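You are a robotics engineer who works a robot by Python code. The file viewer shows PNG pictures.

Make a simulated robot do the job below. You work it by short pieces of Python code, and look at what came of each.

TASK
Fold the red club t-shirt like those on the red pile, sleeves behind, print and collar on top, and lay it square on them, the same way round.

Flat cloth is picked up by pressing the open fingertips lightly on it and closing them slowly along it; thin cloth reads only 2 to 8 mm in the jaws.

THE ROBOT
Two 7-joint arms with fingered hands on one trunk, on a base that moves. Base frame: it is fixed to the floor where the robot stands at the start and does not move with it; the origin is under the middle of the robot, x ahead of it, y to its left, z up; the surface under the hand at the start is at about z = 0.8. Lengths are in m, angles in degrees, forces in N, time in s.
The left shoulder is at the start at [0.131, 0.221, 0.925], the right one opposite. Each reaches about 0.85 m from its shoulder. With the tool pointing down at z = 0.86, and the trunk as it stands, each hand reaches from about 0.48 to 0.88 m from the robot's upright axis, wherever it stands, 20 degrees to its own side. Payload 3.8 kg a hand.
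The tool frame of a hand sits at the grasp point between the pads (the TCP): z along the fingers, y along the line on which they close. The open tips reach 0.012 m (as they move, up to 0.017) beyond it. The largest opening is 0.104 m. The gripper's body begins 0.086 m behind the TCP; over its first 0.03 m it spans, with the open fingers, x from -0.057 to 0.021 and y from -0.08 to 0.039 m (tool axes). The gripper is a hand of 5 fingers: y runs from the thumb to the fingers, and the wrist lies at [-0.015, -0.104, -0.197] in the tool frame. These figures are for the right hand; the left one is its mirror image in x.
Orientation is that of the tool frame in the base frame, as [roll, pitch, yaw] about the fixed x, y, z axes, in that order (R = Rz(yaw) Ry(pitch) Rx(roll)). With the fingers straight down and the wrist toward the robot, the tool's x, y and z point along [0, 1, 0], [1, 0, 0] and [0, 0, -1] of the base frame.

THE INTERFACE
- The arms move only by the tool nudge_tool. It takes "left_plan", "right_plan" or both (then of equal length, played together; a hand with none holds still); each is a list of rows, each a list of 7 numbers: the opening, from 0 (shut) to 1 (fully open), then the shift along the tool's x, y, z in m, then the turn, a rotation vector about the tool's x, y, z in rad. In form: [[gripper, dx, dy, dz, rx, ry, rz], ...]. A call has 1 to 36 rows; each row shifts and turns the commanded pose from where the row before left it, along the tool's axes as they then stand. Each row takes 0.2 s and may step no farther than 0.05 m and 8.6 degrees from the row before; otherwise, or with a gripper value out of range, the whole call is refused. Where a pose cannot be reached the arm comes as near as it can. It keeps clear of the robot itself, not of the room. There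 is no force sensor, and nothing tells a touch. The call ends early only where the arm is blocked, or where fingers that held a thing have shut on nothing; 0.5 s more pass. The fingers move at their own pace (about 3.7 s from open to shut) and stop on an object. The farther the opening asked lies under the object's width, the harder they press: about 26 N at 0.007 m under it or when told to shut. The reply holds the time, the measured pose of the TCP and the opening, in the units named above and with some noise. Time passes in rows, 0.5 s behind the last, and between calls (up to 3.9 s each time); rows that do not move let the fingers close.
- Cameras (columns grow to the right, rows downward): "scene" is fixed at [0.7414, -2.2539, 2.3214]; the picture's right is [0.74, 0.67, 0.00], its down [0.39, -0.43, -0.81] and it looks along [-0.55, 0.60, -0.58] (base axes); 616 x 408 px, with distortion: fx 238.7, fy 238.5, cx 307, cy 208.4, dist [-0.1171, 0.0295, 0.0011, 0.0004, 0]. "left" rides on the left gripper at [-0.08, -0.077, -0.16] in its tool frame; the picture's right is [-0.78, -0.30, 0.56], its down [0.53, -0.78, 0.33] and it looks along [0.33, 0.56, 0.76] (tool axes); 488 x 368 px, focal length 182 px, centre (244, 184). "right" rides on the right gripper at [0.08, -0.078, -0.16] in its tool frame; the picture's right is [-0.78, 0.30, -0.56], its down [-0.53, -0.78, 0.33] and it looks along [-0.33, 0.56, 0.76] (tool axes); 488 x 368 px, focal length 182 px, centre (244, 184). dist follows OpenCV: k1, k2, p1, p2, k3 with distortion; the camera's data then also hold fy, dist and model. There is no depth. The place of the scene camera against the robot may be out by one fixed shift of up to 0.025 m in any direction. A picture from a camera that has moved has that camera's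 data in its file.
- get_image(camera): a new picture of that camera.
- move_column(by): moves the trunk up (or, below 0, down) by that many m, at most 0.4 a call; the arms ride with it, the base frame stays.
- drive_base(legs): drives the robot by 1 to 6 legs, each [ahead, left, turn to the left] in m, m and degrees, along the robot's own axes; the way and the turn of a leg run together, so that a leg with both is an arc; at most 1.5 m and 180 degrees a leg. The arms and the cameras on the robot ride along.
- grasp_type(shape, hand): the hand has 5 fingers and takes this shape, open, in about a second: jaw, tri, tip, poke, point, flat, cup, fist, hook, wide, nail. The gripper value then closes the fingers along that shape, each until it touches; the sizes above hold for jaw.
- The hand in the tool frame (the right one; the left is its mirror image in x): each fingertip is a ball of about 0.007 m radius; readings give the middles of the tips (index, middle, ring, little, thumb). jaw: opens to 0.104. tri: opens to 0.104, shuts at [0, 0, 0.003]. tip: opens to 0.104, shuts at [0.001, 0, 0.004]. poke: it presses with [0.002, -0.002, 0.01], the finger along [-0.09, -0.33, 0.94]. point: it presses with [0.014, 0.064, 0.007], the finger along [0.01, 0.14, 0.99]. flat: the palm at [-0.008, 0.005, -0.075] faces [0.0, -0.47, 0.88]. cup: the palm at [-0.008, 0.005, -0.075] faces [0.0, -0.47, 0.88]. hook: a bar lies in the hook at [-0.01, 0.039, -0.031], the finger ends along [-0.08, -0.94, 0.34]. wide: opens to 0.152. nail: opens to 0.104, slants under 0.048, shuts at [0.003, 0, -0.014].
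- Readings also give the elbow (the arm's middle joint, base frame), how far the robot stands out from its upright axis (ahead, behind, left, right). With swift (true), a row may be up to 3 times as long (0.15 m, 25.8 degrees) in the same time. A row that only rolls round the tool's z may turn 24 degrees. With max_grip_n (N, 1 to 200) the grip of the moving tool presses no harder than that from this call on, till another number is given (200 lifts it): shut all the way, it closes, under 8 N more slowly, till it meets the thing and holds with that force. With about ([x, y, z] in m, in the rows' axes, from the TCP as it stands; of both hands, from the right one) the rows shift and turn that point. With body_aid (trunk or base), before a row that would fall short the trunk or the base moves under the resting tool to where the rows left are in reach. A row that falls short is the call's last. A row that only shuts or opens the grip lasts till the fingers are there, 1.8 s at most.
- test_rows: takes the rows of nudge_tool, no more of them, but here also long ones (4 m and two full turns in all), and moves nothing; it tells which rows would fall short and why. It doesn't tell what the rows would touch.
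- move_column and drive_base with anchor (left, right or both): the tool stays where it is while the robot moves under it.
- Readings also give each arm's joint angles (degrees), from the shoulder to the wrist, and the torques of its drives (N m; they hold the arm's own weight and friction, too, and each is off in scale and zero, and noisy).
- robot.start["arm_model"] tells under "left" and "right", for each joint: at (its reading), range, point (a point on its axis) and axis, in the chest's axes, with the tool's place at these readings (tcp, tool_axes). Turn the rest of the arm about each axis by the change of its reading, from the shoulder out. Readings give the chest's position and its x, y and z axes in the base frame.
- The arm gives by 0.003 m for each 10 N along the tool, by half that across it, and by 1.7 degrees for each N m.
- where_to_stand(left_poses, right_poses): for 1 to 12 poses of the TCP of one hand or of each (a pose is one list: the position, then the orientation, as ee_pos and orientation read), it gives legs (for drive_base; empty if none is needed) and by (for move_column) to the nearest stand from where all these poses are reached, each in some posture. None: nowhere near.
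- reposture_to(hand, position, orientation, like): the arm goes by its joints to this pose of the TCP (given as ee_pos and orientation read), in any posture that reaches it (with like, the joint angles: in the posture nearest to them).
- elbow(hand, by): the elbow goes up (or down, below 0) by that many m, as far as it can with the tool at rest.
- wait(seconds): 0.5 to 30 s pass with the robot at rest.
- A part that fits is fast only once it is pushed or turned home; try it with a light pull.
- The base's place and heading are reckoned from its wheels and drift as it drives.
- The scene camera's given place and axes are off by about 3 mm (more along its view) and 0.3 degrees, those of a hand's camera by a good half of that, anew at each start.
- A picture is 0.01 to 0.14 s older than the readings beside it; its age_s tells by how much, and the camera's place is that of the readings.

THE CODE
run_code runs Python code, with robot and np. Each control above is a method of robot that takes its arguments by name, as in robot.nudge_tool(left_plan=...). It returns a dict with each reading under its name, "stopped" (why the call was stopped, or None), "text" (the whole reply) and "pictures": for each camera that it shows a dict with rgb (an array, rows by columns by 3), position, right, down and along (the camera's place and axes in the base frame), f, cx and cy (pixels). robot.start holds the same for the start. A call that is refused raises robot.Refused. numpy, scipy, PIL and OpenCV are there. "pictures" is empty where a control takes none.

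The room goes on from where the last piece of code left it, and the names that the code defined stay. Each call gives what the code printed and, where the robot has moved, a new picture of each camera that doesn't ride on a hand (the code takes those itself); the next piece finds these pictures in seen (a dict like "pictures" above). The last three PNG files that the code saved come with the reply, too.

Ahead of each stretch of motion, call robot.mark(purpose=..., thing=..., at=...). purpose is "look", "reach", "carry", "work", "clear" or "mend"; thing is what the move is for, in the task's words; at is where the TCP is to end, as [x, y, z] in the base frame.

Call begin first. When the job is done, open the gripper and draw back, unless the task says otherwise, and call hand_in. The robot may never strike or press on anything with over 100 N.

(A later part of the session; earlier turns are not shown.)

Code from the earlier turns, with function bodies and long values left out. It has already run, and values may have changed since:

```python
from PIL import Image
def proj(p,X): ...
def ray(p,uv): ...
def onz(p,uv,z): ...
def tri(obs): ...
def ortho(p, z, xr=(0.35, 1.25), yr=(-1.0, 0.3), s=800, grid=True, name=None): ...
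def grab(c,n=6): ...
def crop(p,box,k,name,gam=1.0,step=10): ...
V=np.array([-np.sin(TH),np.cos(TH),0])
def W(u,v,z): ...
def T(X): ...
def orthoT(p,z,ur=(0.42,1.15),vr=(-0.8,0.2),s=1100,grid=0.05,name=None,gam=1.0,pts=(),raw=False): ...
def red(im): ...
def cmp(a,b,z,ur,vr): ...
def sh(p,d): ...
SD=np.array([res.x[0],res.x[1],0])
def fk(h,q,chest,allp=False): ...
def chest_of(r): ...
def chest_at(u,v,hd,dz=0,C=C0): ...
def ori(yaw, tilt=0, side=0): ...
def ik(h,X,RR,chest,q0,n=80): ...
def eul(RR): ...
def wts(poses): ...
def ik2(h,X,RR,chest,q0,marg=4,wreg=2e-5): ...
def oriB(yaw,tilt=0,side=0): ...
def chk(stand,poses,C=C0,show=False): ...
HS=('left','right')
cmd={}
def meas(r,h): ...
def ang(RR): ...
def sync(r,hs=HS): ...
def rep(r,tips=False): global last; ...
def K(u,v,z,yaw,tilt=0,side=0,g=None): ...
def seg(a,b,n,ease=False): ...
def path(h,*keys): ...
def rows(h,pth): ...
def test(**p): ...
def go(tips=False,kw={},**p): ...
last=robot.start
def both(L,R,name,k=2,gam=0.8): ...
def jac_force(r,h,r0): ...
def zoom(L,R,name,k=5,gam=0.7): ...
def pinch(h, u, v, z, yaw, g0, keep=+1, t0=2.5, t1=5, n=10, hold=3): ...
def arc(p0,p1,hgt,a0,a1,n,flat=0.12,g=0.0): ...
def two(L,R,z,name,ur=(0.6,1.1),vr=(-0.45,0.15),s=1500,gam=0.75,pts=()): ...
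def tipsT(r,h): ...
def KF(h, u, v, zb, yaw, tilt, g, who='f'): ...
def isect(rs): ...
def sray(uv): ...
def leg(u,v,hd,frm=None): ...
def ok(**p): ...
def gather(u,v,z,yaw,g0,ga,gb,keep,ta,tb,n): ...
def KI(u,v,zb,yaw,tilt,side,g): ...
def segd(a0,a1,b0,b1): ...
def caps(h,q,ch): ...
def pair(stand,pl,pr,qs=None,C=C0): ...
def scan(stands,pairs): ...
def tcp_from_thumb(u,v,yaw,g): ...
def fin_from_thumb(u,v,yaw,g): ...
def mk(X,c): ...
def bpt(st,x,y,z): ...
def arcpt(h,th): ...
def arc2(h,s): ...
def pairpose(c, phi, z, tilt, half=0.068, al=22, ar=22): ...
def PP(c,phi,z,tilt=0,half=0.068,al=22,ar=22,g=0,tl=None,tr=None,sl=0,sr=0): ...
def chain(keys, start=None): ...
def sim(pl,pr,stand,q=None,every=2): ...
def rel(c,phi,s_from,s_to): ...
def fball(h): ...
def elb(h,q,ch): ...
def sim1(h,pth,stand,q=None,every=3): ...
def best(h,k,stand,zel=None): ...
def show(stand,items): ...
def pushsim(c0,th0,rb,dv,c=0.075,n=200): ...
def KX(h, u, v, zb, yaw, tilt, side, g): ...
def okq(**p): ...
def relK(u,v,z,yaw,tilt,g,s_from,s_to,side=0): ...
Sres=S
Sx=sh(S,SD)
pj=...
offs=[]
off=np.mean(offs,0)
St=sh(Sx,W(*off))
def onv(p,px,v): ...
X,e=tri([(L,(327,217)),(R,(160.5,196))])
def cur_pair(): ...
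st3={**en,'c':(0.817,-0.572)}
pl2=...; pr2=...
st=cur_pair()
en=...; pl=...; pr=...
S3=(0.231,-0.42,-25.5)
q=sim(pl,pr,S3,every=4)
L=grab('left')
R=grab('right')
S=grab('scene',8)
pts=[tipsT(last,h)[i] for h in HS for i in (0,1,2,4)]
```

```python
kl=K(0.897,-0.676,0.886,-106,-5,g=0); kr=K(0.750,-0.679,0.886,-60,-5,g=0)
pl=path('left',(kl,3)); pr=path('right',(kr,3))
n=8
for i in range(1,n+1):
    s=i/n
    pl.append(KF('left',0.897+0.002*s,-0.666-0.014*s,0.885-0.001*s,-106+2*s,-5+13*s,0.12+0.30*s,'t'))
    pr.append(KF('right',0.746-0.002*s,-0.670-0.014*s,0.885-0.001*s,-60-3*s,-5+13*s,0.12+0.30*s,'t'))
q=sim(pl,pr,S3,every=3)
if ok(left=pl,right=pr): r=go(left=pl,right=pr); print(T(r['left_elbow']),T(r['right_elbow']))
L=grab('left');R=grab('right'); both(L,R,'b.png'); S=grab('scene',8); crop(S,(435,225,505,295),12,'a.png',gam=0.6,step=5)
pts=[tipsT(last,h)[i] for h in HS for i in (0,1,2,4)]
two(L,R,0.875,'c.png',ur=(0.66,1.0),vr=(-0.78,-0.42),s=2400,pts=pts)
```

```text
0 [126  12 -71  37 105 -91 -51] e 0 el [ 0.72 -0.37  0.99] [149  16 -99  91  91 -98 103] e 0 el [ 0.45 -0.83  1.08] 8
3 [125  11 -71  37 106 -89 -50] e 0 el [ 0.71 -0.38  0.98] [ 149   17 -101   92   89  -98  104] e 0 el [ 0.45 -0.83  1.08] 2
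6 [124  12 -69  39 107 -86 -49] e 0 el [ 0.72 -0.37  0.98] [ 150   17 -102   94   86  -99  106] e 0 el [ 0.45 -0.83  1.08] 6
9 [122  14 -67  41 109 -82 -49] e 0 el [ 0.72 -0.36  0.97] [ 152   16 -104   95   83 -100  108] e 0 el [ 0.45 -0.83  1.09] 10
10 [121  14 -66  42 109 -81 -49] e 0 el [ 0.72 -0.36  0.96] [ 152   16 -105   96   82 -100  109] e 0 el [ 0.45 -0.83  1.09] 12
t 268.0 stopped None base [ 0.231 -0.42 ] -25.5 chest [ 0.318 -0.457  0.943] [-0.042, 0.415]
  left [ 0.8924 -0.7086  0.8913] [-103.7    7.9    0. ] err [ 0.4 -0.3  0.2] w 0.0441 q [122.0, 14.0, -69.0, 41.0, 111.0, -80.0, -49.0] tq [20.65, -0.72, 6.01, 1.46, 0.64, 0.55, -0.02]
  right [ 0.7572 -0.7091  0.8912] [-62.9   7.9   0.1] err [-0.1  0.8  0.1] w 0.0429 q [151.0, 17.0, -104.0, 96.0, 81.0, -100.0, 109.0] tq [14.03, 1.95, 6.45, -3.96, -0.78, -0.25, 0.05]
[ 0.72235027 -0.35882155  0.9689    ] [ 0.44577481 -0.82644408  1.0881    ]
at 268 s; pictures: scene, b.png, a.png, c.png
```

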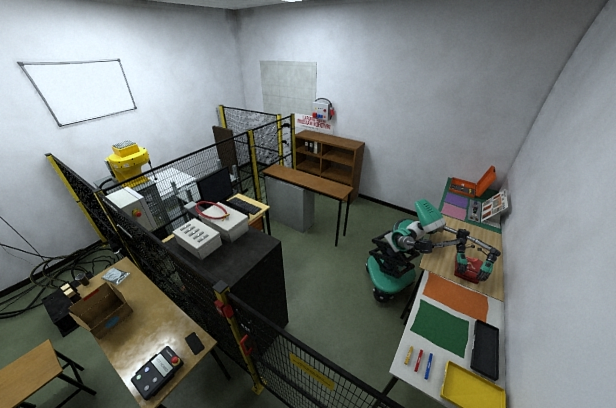

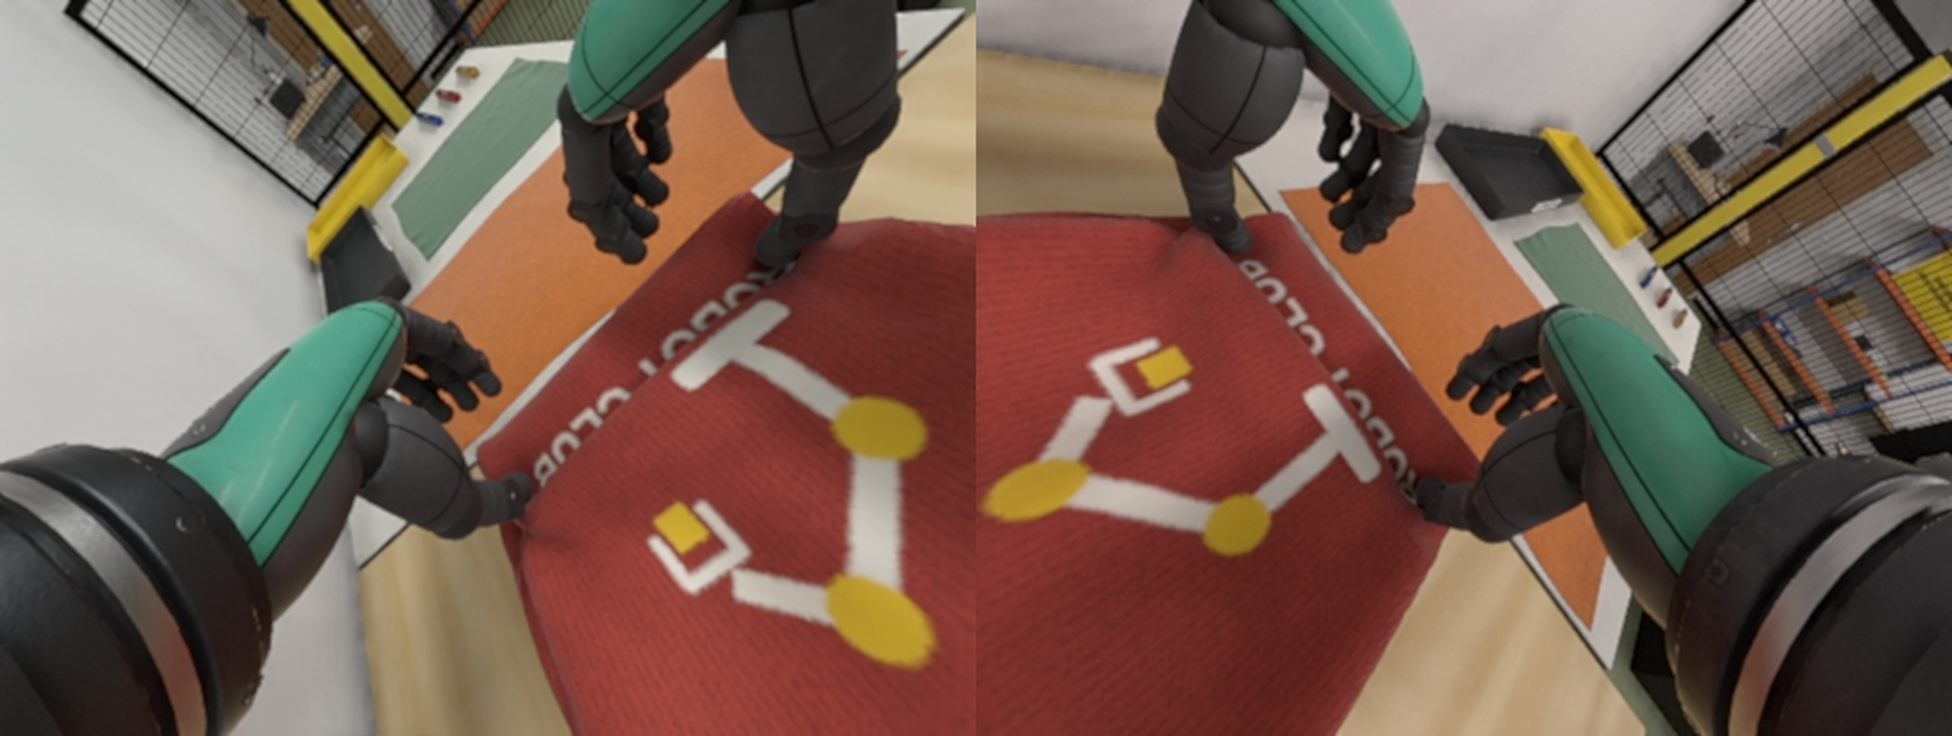

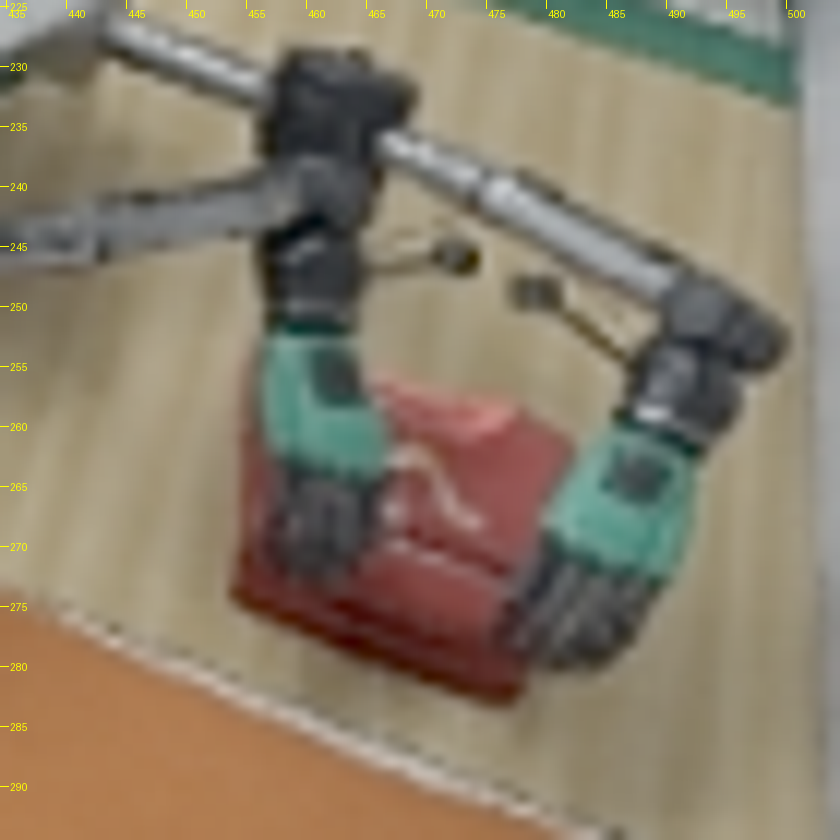

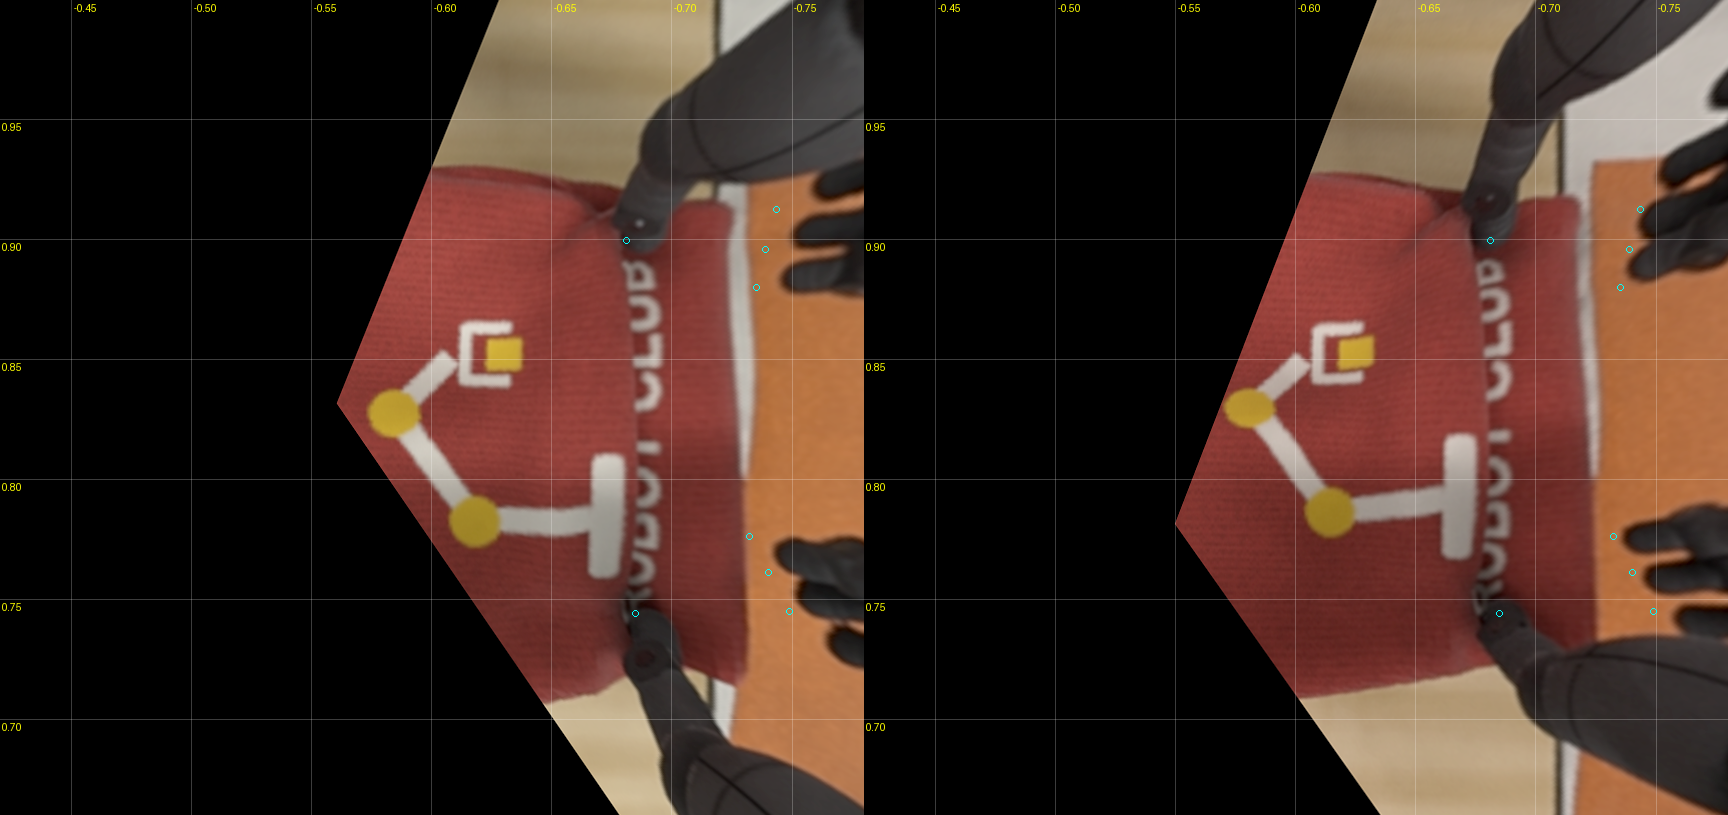

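```python
robot.mark(purpose='clear',thing='folded red club t-shirt on the red pile',at=W(0.89,-0.66,0.98).tolist())
pl=path('left',(K(0.894,-0.708,0.925,-103,8,g=0.5),3),(K(0.905,-0.655,0.985,-90,4,g=0.75),5))
pr=path('right',(K(0.754,-0.709,0.925,-62,8,g=0.5),3),(K(0.715,-0.675,0.985,-40,4,g=0.75),5))
q=sim(pl,pr,S3,every=3)
if ok(left=pl,right=pr): r=go(left=pl,right=pr); print(T(r['left_elbow']),T(r['right_elbow']))
L=grab('left',8);R=grab('right',8); both(L,R,'b.png'); S=grab('scene',8); crop(S,(435,225,505,295),12,'a.png',gam=0.6,step=5)
two(L,R,0.875,'c.png',ur=(0.66,1.0),vr=(-0.78,-0.42),s=2400)
```

```text
0 [123  14 -68  40 111 -81 -49] e 0 el [ 0.72 -0.36  0.97] [ 152   16 -103   95   82 -101  108] e 0 el [ 0.44 -0.83  1.09] 13
3 [127  14 -68  39 111 -83 -45] e 0 el [ 0.72 -0.36  0.99] [ 155   18 -100   96   84 -101  102] e 0 el [ 0.43 -0.83  1.1 ] 30
6 [131  18 -70  44 108 -85 -36] e 0 el [ 0.72 -0.34  1.01] [157  23 -94 100  88 -98  90] e 0 el [ 0.41 -0.85  1.11] 70
7 [133  19 -70  44 108 -85 -33] e 0 el [ 0.72 -0.33  1.02] [158  25 -92 100  89 -97  86] e 0 el [ 0.4  -0.85  1.11] 83
t 270.2 stopped None base [ 0.231 -0.42 ] -25.5 chest [ 0.318 -0.458  0.943] [-0.042, 0.415]
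  left [ 0.9047 -0.6554  0.9847] [-89.9   3.9   0.1] err [-0.3 -0.4 -0.3] w 0.0774 q [133.0, 19.0, -71.0, 44.0, 108.0, -85.0, -33.0] tq [20.48, -1.01, 6.32, 0.94, 0.41, 0.63, -0.05]
  right [ 0.715  -0.6741  0.9841] [-40.1   4.    0.1] err [ 0.   0.9 -0.9] w 0.0798 q [158.0, 26.0, -92.0, 101.0, 89.0, -97.0, 86.0] tq [12.25, 1.65, 6.52, -4.51, -0.83, 0.04, 0.1]
[ 0.71796459 -0.3278092   1.0199    ] [ 0.39850271 -0.85060931  1.1101    ]
at 270 s; pictures: scene, b.png, a.png, c.png
```

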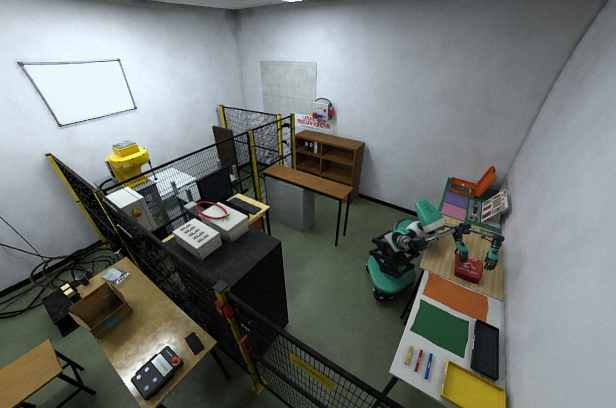

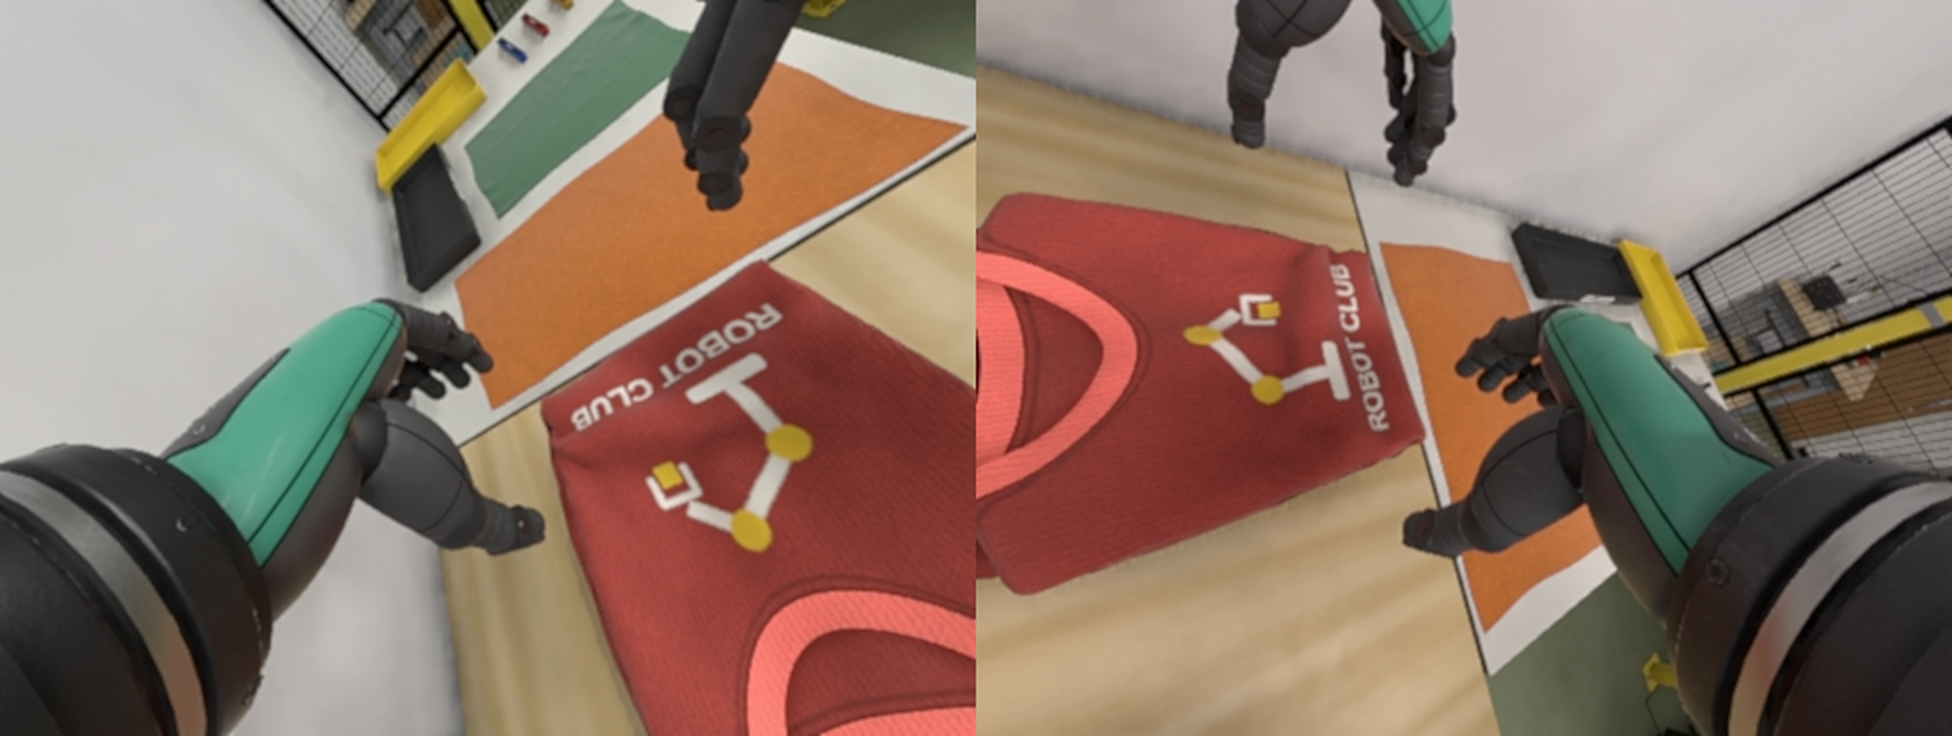

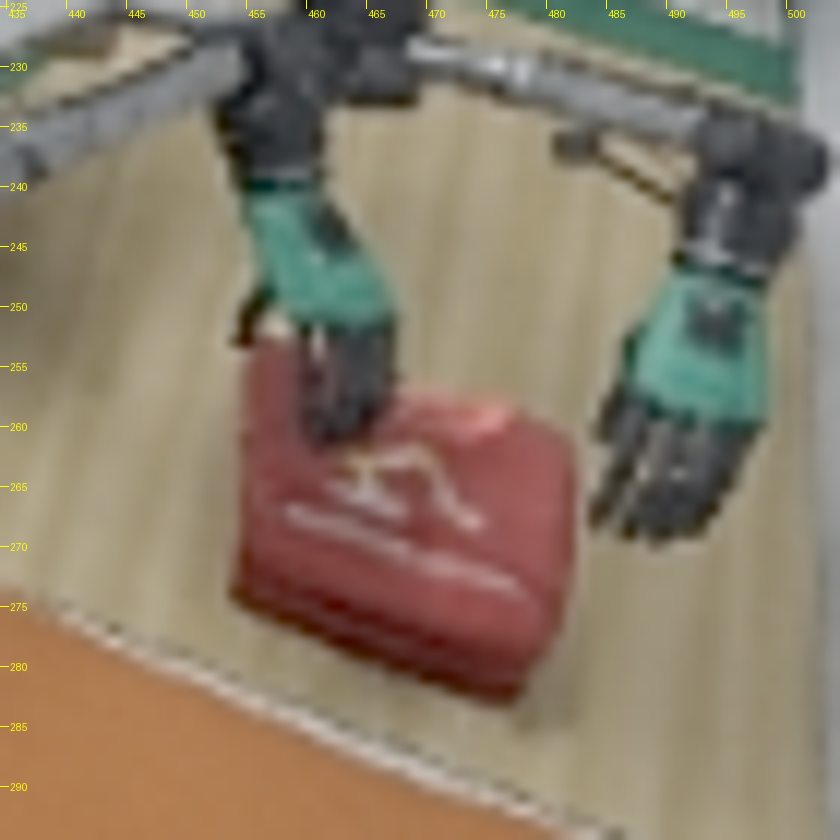

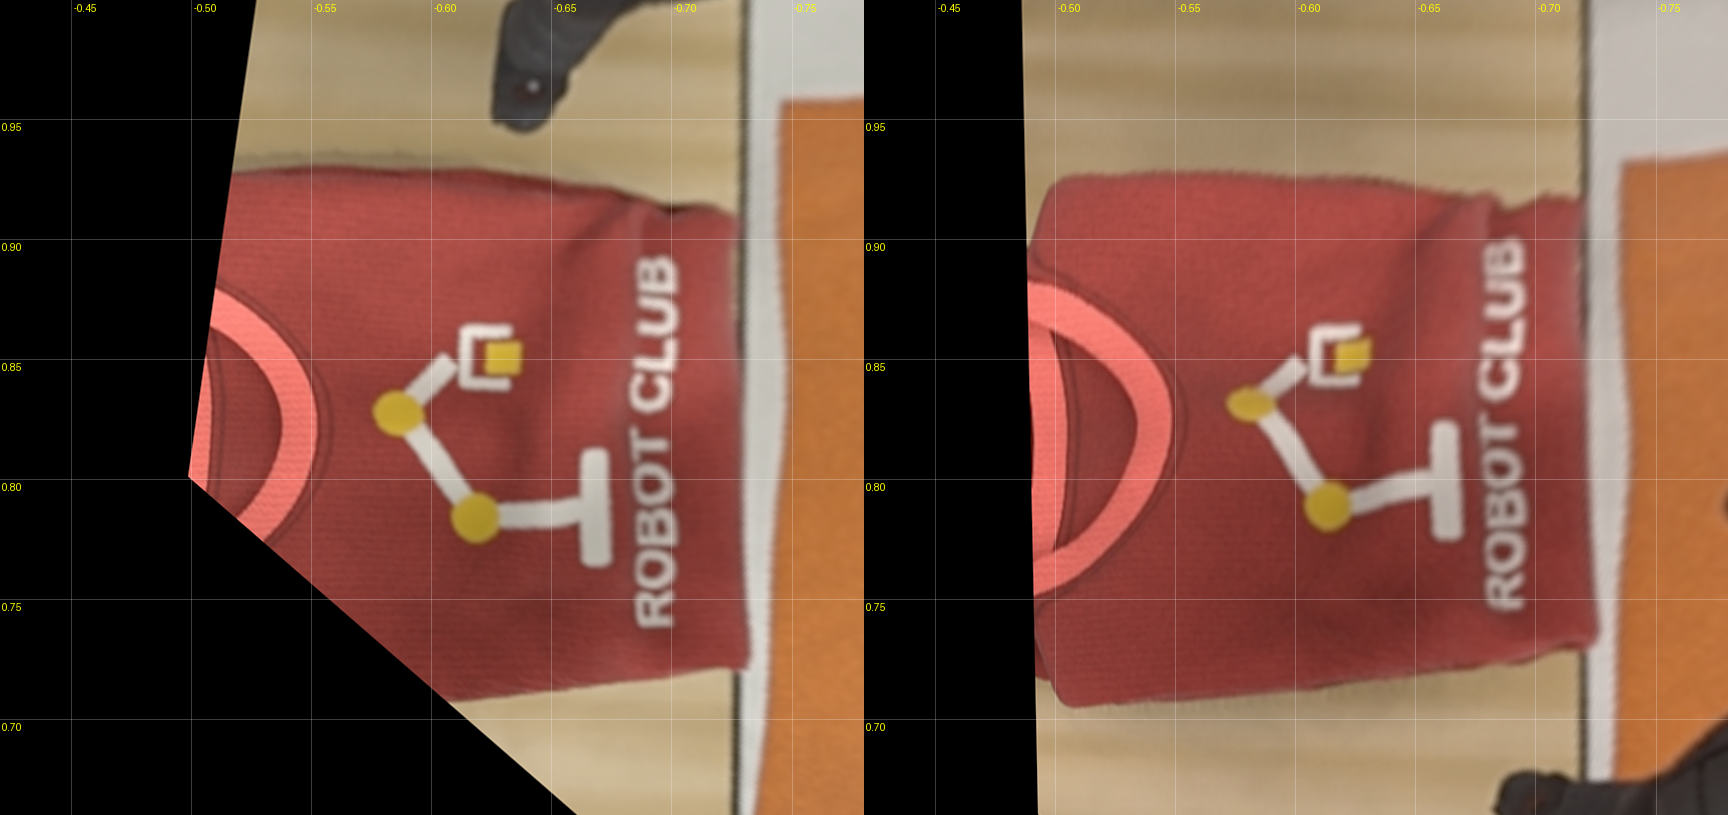

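```python
P={'j1':((394,221.5),(146.5,194.5)),'j2':((375.5,265.5),(112.5,167.5)),'j3':((333,237.5),(146,155.5)),'base a':((345,198.5),(182,199.5)),'near closed':((382,130.5),(223.5,219.5)),'far closed':((271,202),(195,126.5)),'R':((389,157),(202,215)),'B':((287,211),(183,133))}
P['base near']=((381,179),(183,199.5));P['base far']=((345,198.5),(176,171));del P['base a']
for k,(a,b) in P.items():
    X,e=tri([(L,a),(R,b)]); print(k,T(X).round(3),e)
a=orthoT(sh(S,SD),0.872,(0.62,1.02),(-0.8,-0.38),2000,gam=0.7);b=orthoT(sh(Sres,SD),0.855,(0.62,1.02),(-0.8,-0.38),2000,gam=0.7)
Image.fromarray(np.hstack([np.array(b),np.array(a)])).save('a.png')
```

```text
j1 [ 0.786 -0.614  0.883] [array([1. , 1.4]), array([ 1.4, -0.1])]
j2 [ 0.827 -0.582  0.882] [array([1.4, 2.2]), array([2.2, 0. ])]
j3 [ 0.852 -0.627  0.873] [array([1.2, 2.2]), array([ 2.2, -0.1])]
near closed [ 0.729 -0.715  0.892] [array([1.1, 1.5]), array([ 1.4, -0.4])]
far closed [ 0.905 -0.712  0.889] [array([0.6, 1. ]), array([ 1. , -0.1])]
R [ 0.743 -0.683  0.886] [array([0.5, 0.7]), array([ 0.6, -0.1])]
B [ 0.888 -0.685  0.889] [array([0.4, 0.8]), array([ 0.8, -0.1])]
base near [ 0.769 -0.658  0.895] [array([1.4, 2. ]), array([ 1.9, -0.4])]
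base far [ 0.813 -0.656  0.897] [array([1.2, 1.9]), array([ 1.9, -0.2])]
at 270 s; pictures: a.png
```

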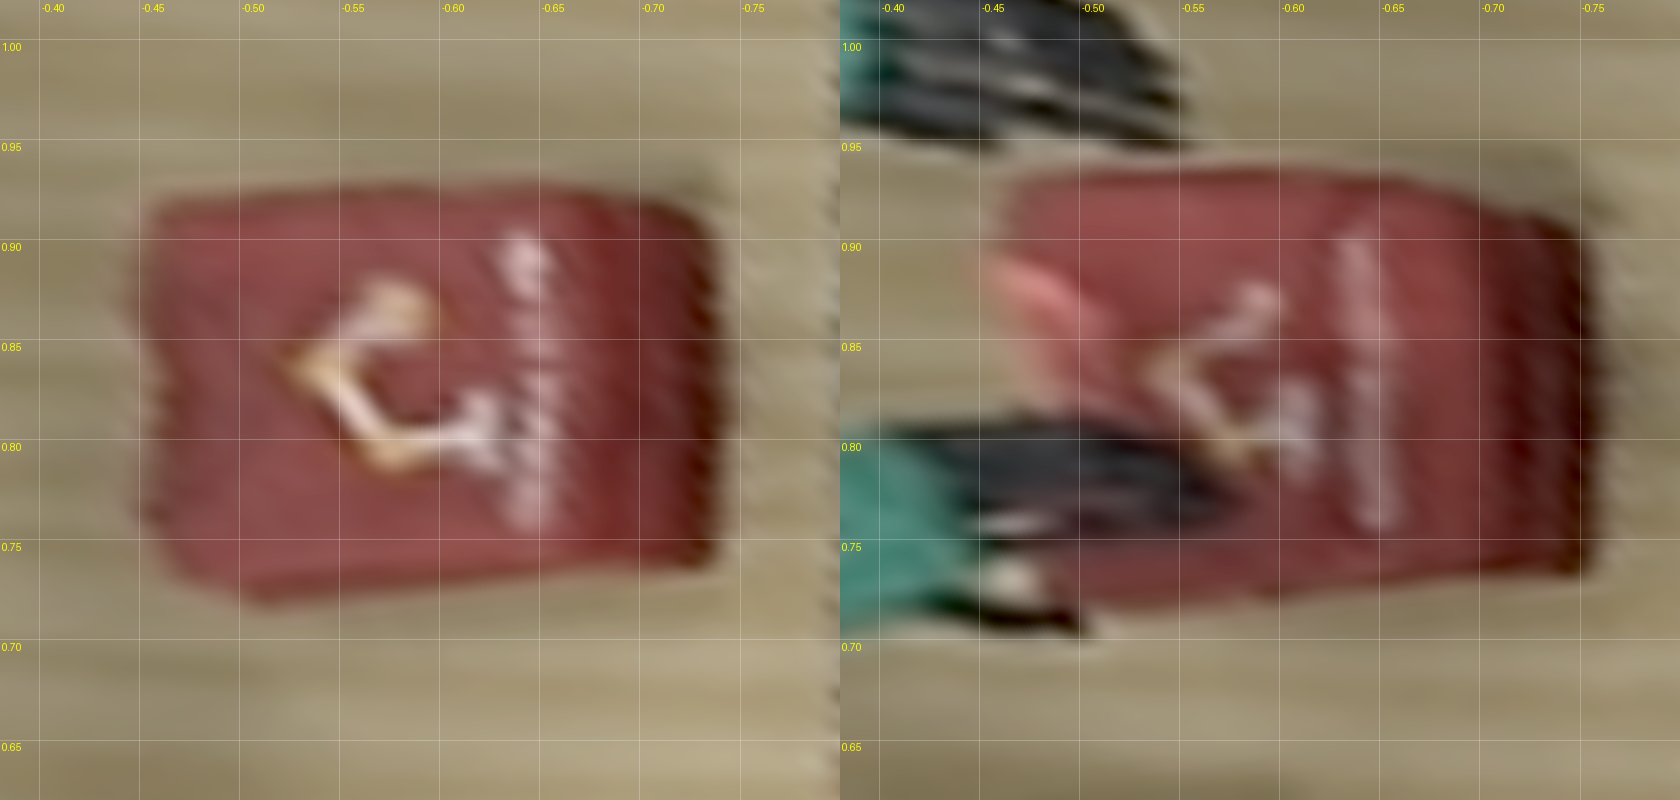

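```python
kl0=KX('left',0.880,-0.548,0.905,-82,-8,0,0.45); kr0=KX('right',0.765,-0.542,0.905,-38,-8,0,0.45)
kl1=KX('left',0.880,-0.548,0.878,-82,-8,0,0.45); kr1=KX('right',0.765,-0.542,0.878,-38,-8,0,0.45)
kl2=KX('left',0.880,-0.535,0.878,-82,-8,0,0.45); kr2=KX('right',0.765,-0.529,0.878,-38,-8,0,0.45)
pl=path('left',(kl0,7),(kl1,3)); pr=path('right',(kr0,7),(kr1,3))
print(okq(left=pl+[kl2],right=pr+[kr2])); q=sim(pl+[kl2],pr+[kr2],S3,every=3)
```

```text
OK
0 [132  24 -72  52 107 -85 -30] e 0 el [ 0.72 -0.31  1.01] [157  22 -92  99  91 -97  88] e 0 el [ 0.41 -0.84  1.11] 73
3 [130  36 -73  69 106 -86 -23] e 0 el [ 0.73 -0.25  0.99] [154  12 -92  94  94 -97  92] e 0 el [ 0.45 -0.8   1.11] 44
6 [128  47 -75  81 105 -88 -18] e 0 el [ 0.72 -0.19  0.98] [151   2 -91  86  96 -95  95] e 0 el [ 0.48 -0.76  1.09] 23
9 [126  49 -76  84 104 -85 -18] e 0 el [ 0.72 -0.19  0.97] [149   2 -93  89  95 -93  97] e 0 el [ 0.48 -0.77  1.08] 23
10 [125  51 -75  85 104 -85 -19] e 0 el [ 0.72 -0.18  0.97] [149   0 -93  88  95 -94  98] e 0 el [ 0.49 -0.76  1.08] 23
at 270 s; pictures: scene
```

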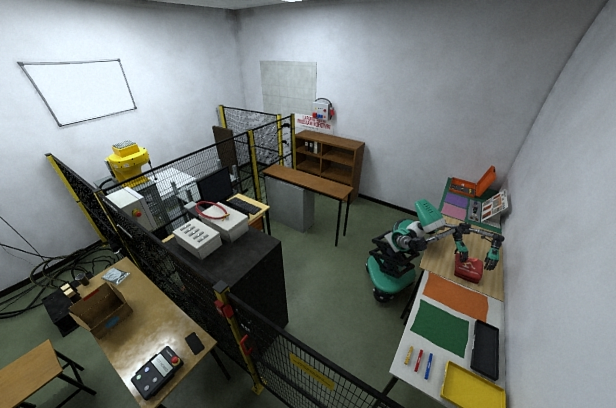

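```python
robot.mark(purpose='work',thing='square and smooth the folded red club t-shirt on the pile',at=kl2[0].tolist())
pl=path('left',(kl0,7,1)); pr=path('right',(kr0,7,1))
if ok(left=pl,right=pr): r=go(left=pl,right=pr); print(T(r['left_elbow']),T(r['right_elbow']))
L=grab('left',8);R=grab('right',8); both(L,R,'b.png')
pts=[tipsT(last,h)[i] for h in HS for i in (0,1,2,4)]
two(L,R,0.868,'c.png',ur=(0.66,1.0),vr=(-0.78,-0.42),s=2400,pts=pts)
S=grab('scene',8); crop(S,(435,225,505,295),12,'a.png',gam=0.6,step=5)
```

```text
t 272.3 stopped None base [ 0.231 -0.42 ] -25.5 chest [ 0.317 -0.457  0.944] [-0.042, 0.415]
  left [ 0.8809 -0.5188  0.9131] [-82.   -7.9   0.2] err [-0.9 -0.9 -0.1] w 0.0462 q [128.0, 46.0, -75.0, 81.0, 104.0, -87.0, -18.0] tq [16.95, -2.05, 8.09, -0.42, 0.19, 0.46, -0.03]
  right [ 0.7376 -0.5282  0.9122] [-38.1  -7.9  -0.1] err [-0.4  0.3 -1. ] w 0.042 q [150.0, 3.0, -91.0, 87.0, 96.0, -95.0, 95.0] tq [12.66, 4.77, 6.51, -3.97, -0.69, 0.08, 0.06]
[ 0.72137788 -0.19167409  0.982     ] [ 0.48004473 -0.76075099  1.0942    ]
at 272 s; pictures: scene, b.png, c.png, a.png
```

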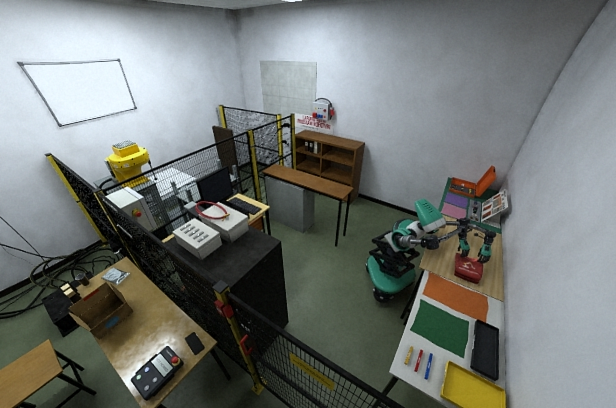

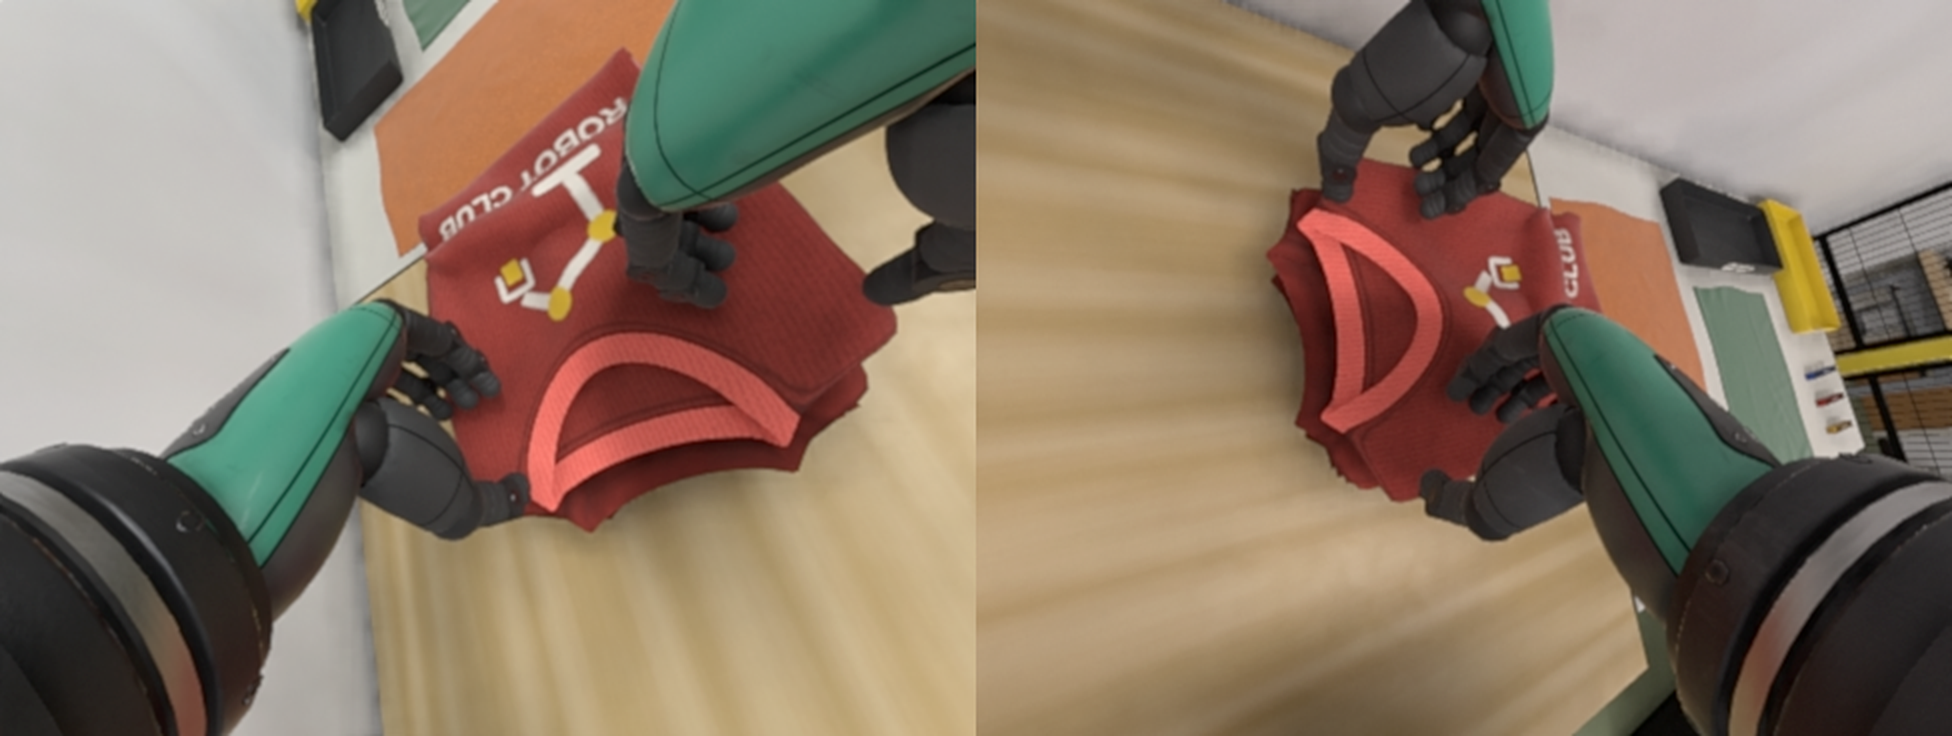

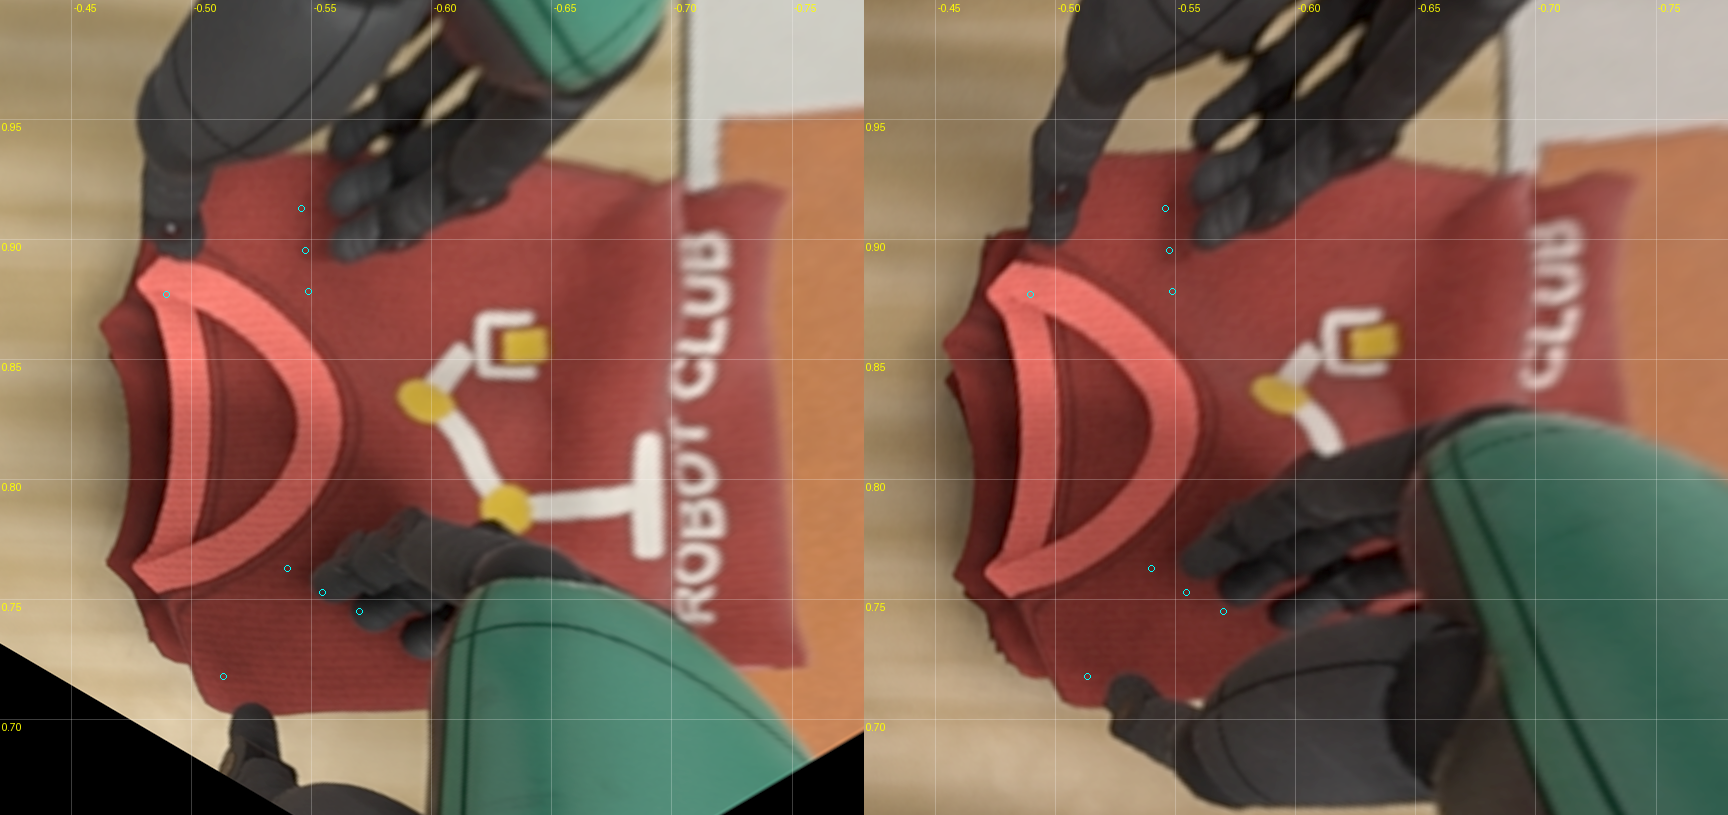

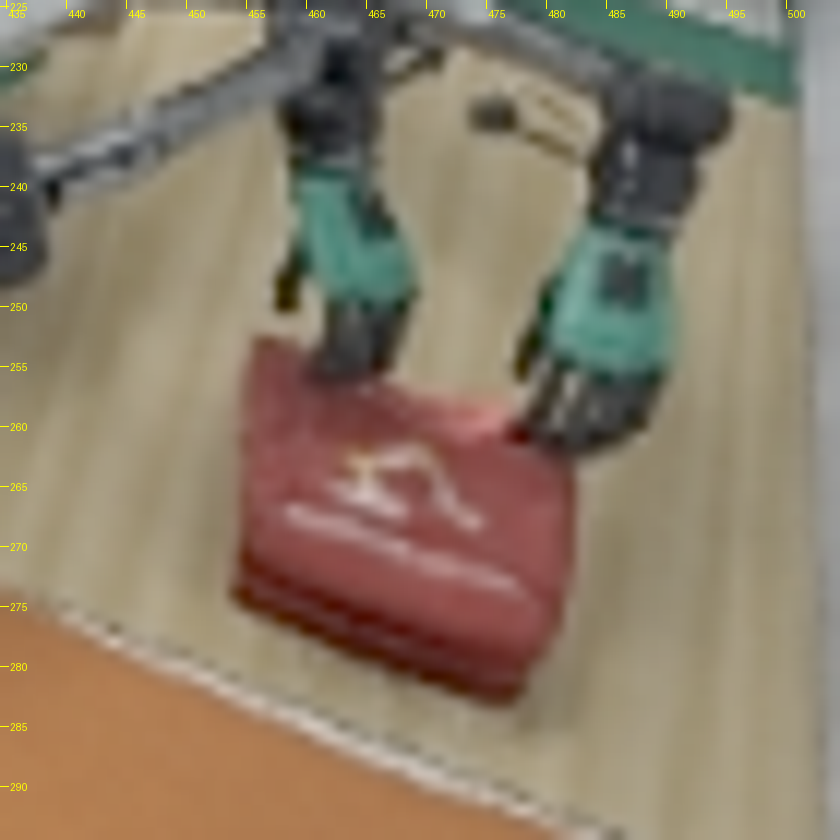

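```python
kl1=KX('left',0.884,-0.552,0.878,-82,-8,0,0.45); kr1=KX('right',0.763,-0.544,0.878,-38,-8,0,0.45)
kl2=KX('left',0.884,-0.537,0.878,-82,-8,0,0.45); kr2=KX('right',0.763,-0.529,0.878,-38,-8,0,0.45)
pl=path('left',(kl1,4,1),(kl2,5,1)); pr=path('right',(kr1,4,1),(kr2,5,1))
if ok(left=pl,right=pr): r=go(left=pl,right=pr); print(T(r['left_elbow']),T(r['right_elbow']))
L=grab('left',8);R=grab('right',8); both(L,R,'b.png')
pts=[tipsT(last,h)[i] for h in HS for i in (0,1,2,4)]
two(L,R,0.868,'c.png',ur=(0.66,1.0),vr=(-0.78,-0.42),s=2400,pts=pts)
S=grab('scene',8); crop(S,(435,225,505,295),12,'a.png',gam=0.6,step=5)
```

```text
t 274.6 stopped None base [ 0.231 -0.42 ] -25.5 chest [ 0.317 -0.458  0.944] [-0.042, 0.415]
  left [ 0.8851 -0.5089  0.8874] [-82.1  -7.8   0.2] err [-0.7 -2.   1.2] w 0.0477 q [124.0, 49.0, -74.0, 84.0, 104.0, -85.0, -19.0] tq [14.7, -0.3, 6.89, -0.48, -0.23, -0.22, -0.04]
  right [ 0.7356 -0.5165  0.8869] [-38.2  -7.6  -0.1] err [-0.4 -1.   0.7] w 0.0453 q [149.0, 1.0, -93.0, 89.0, 95.0, -93.0, 99.0] tq [12.14, 2.54, 6.67, -3.2, 0.03, 0.33, 0.09]
[ 0.71921312 -0.17930785  0.9681    ] [ 0.48589025 -0.75557123  1.0879    ]
at 275 s; pictures: scene, b.png, c.png, a.png
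```

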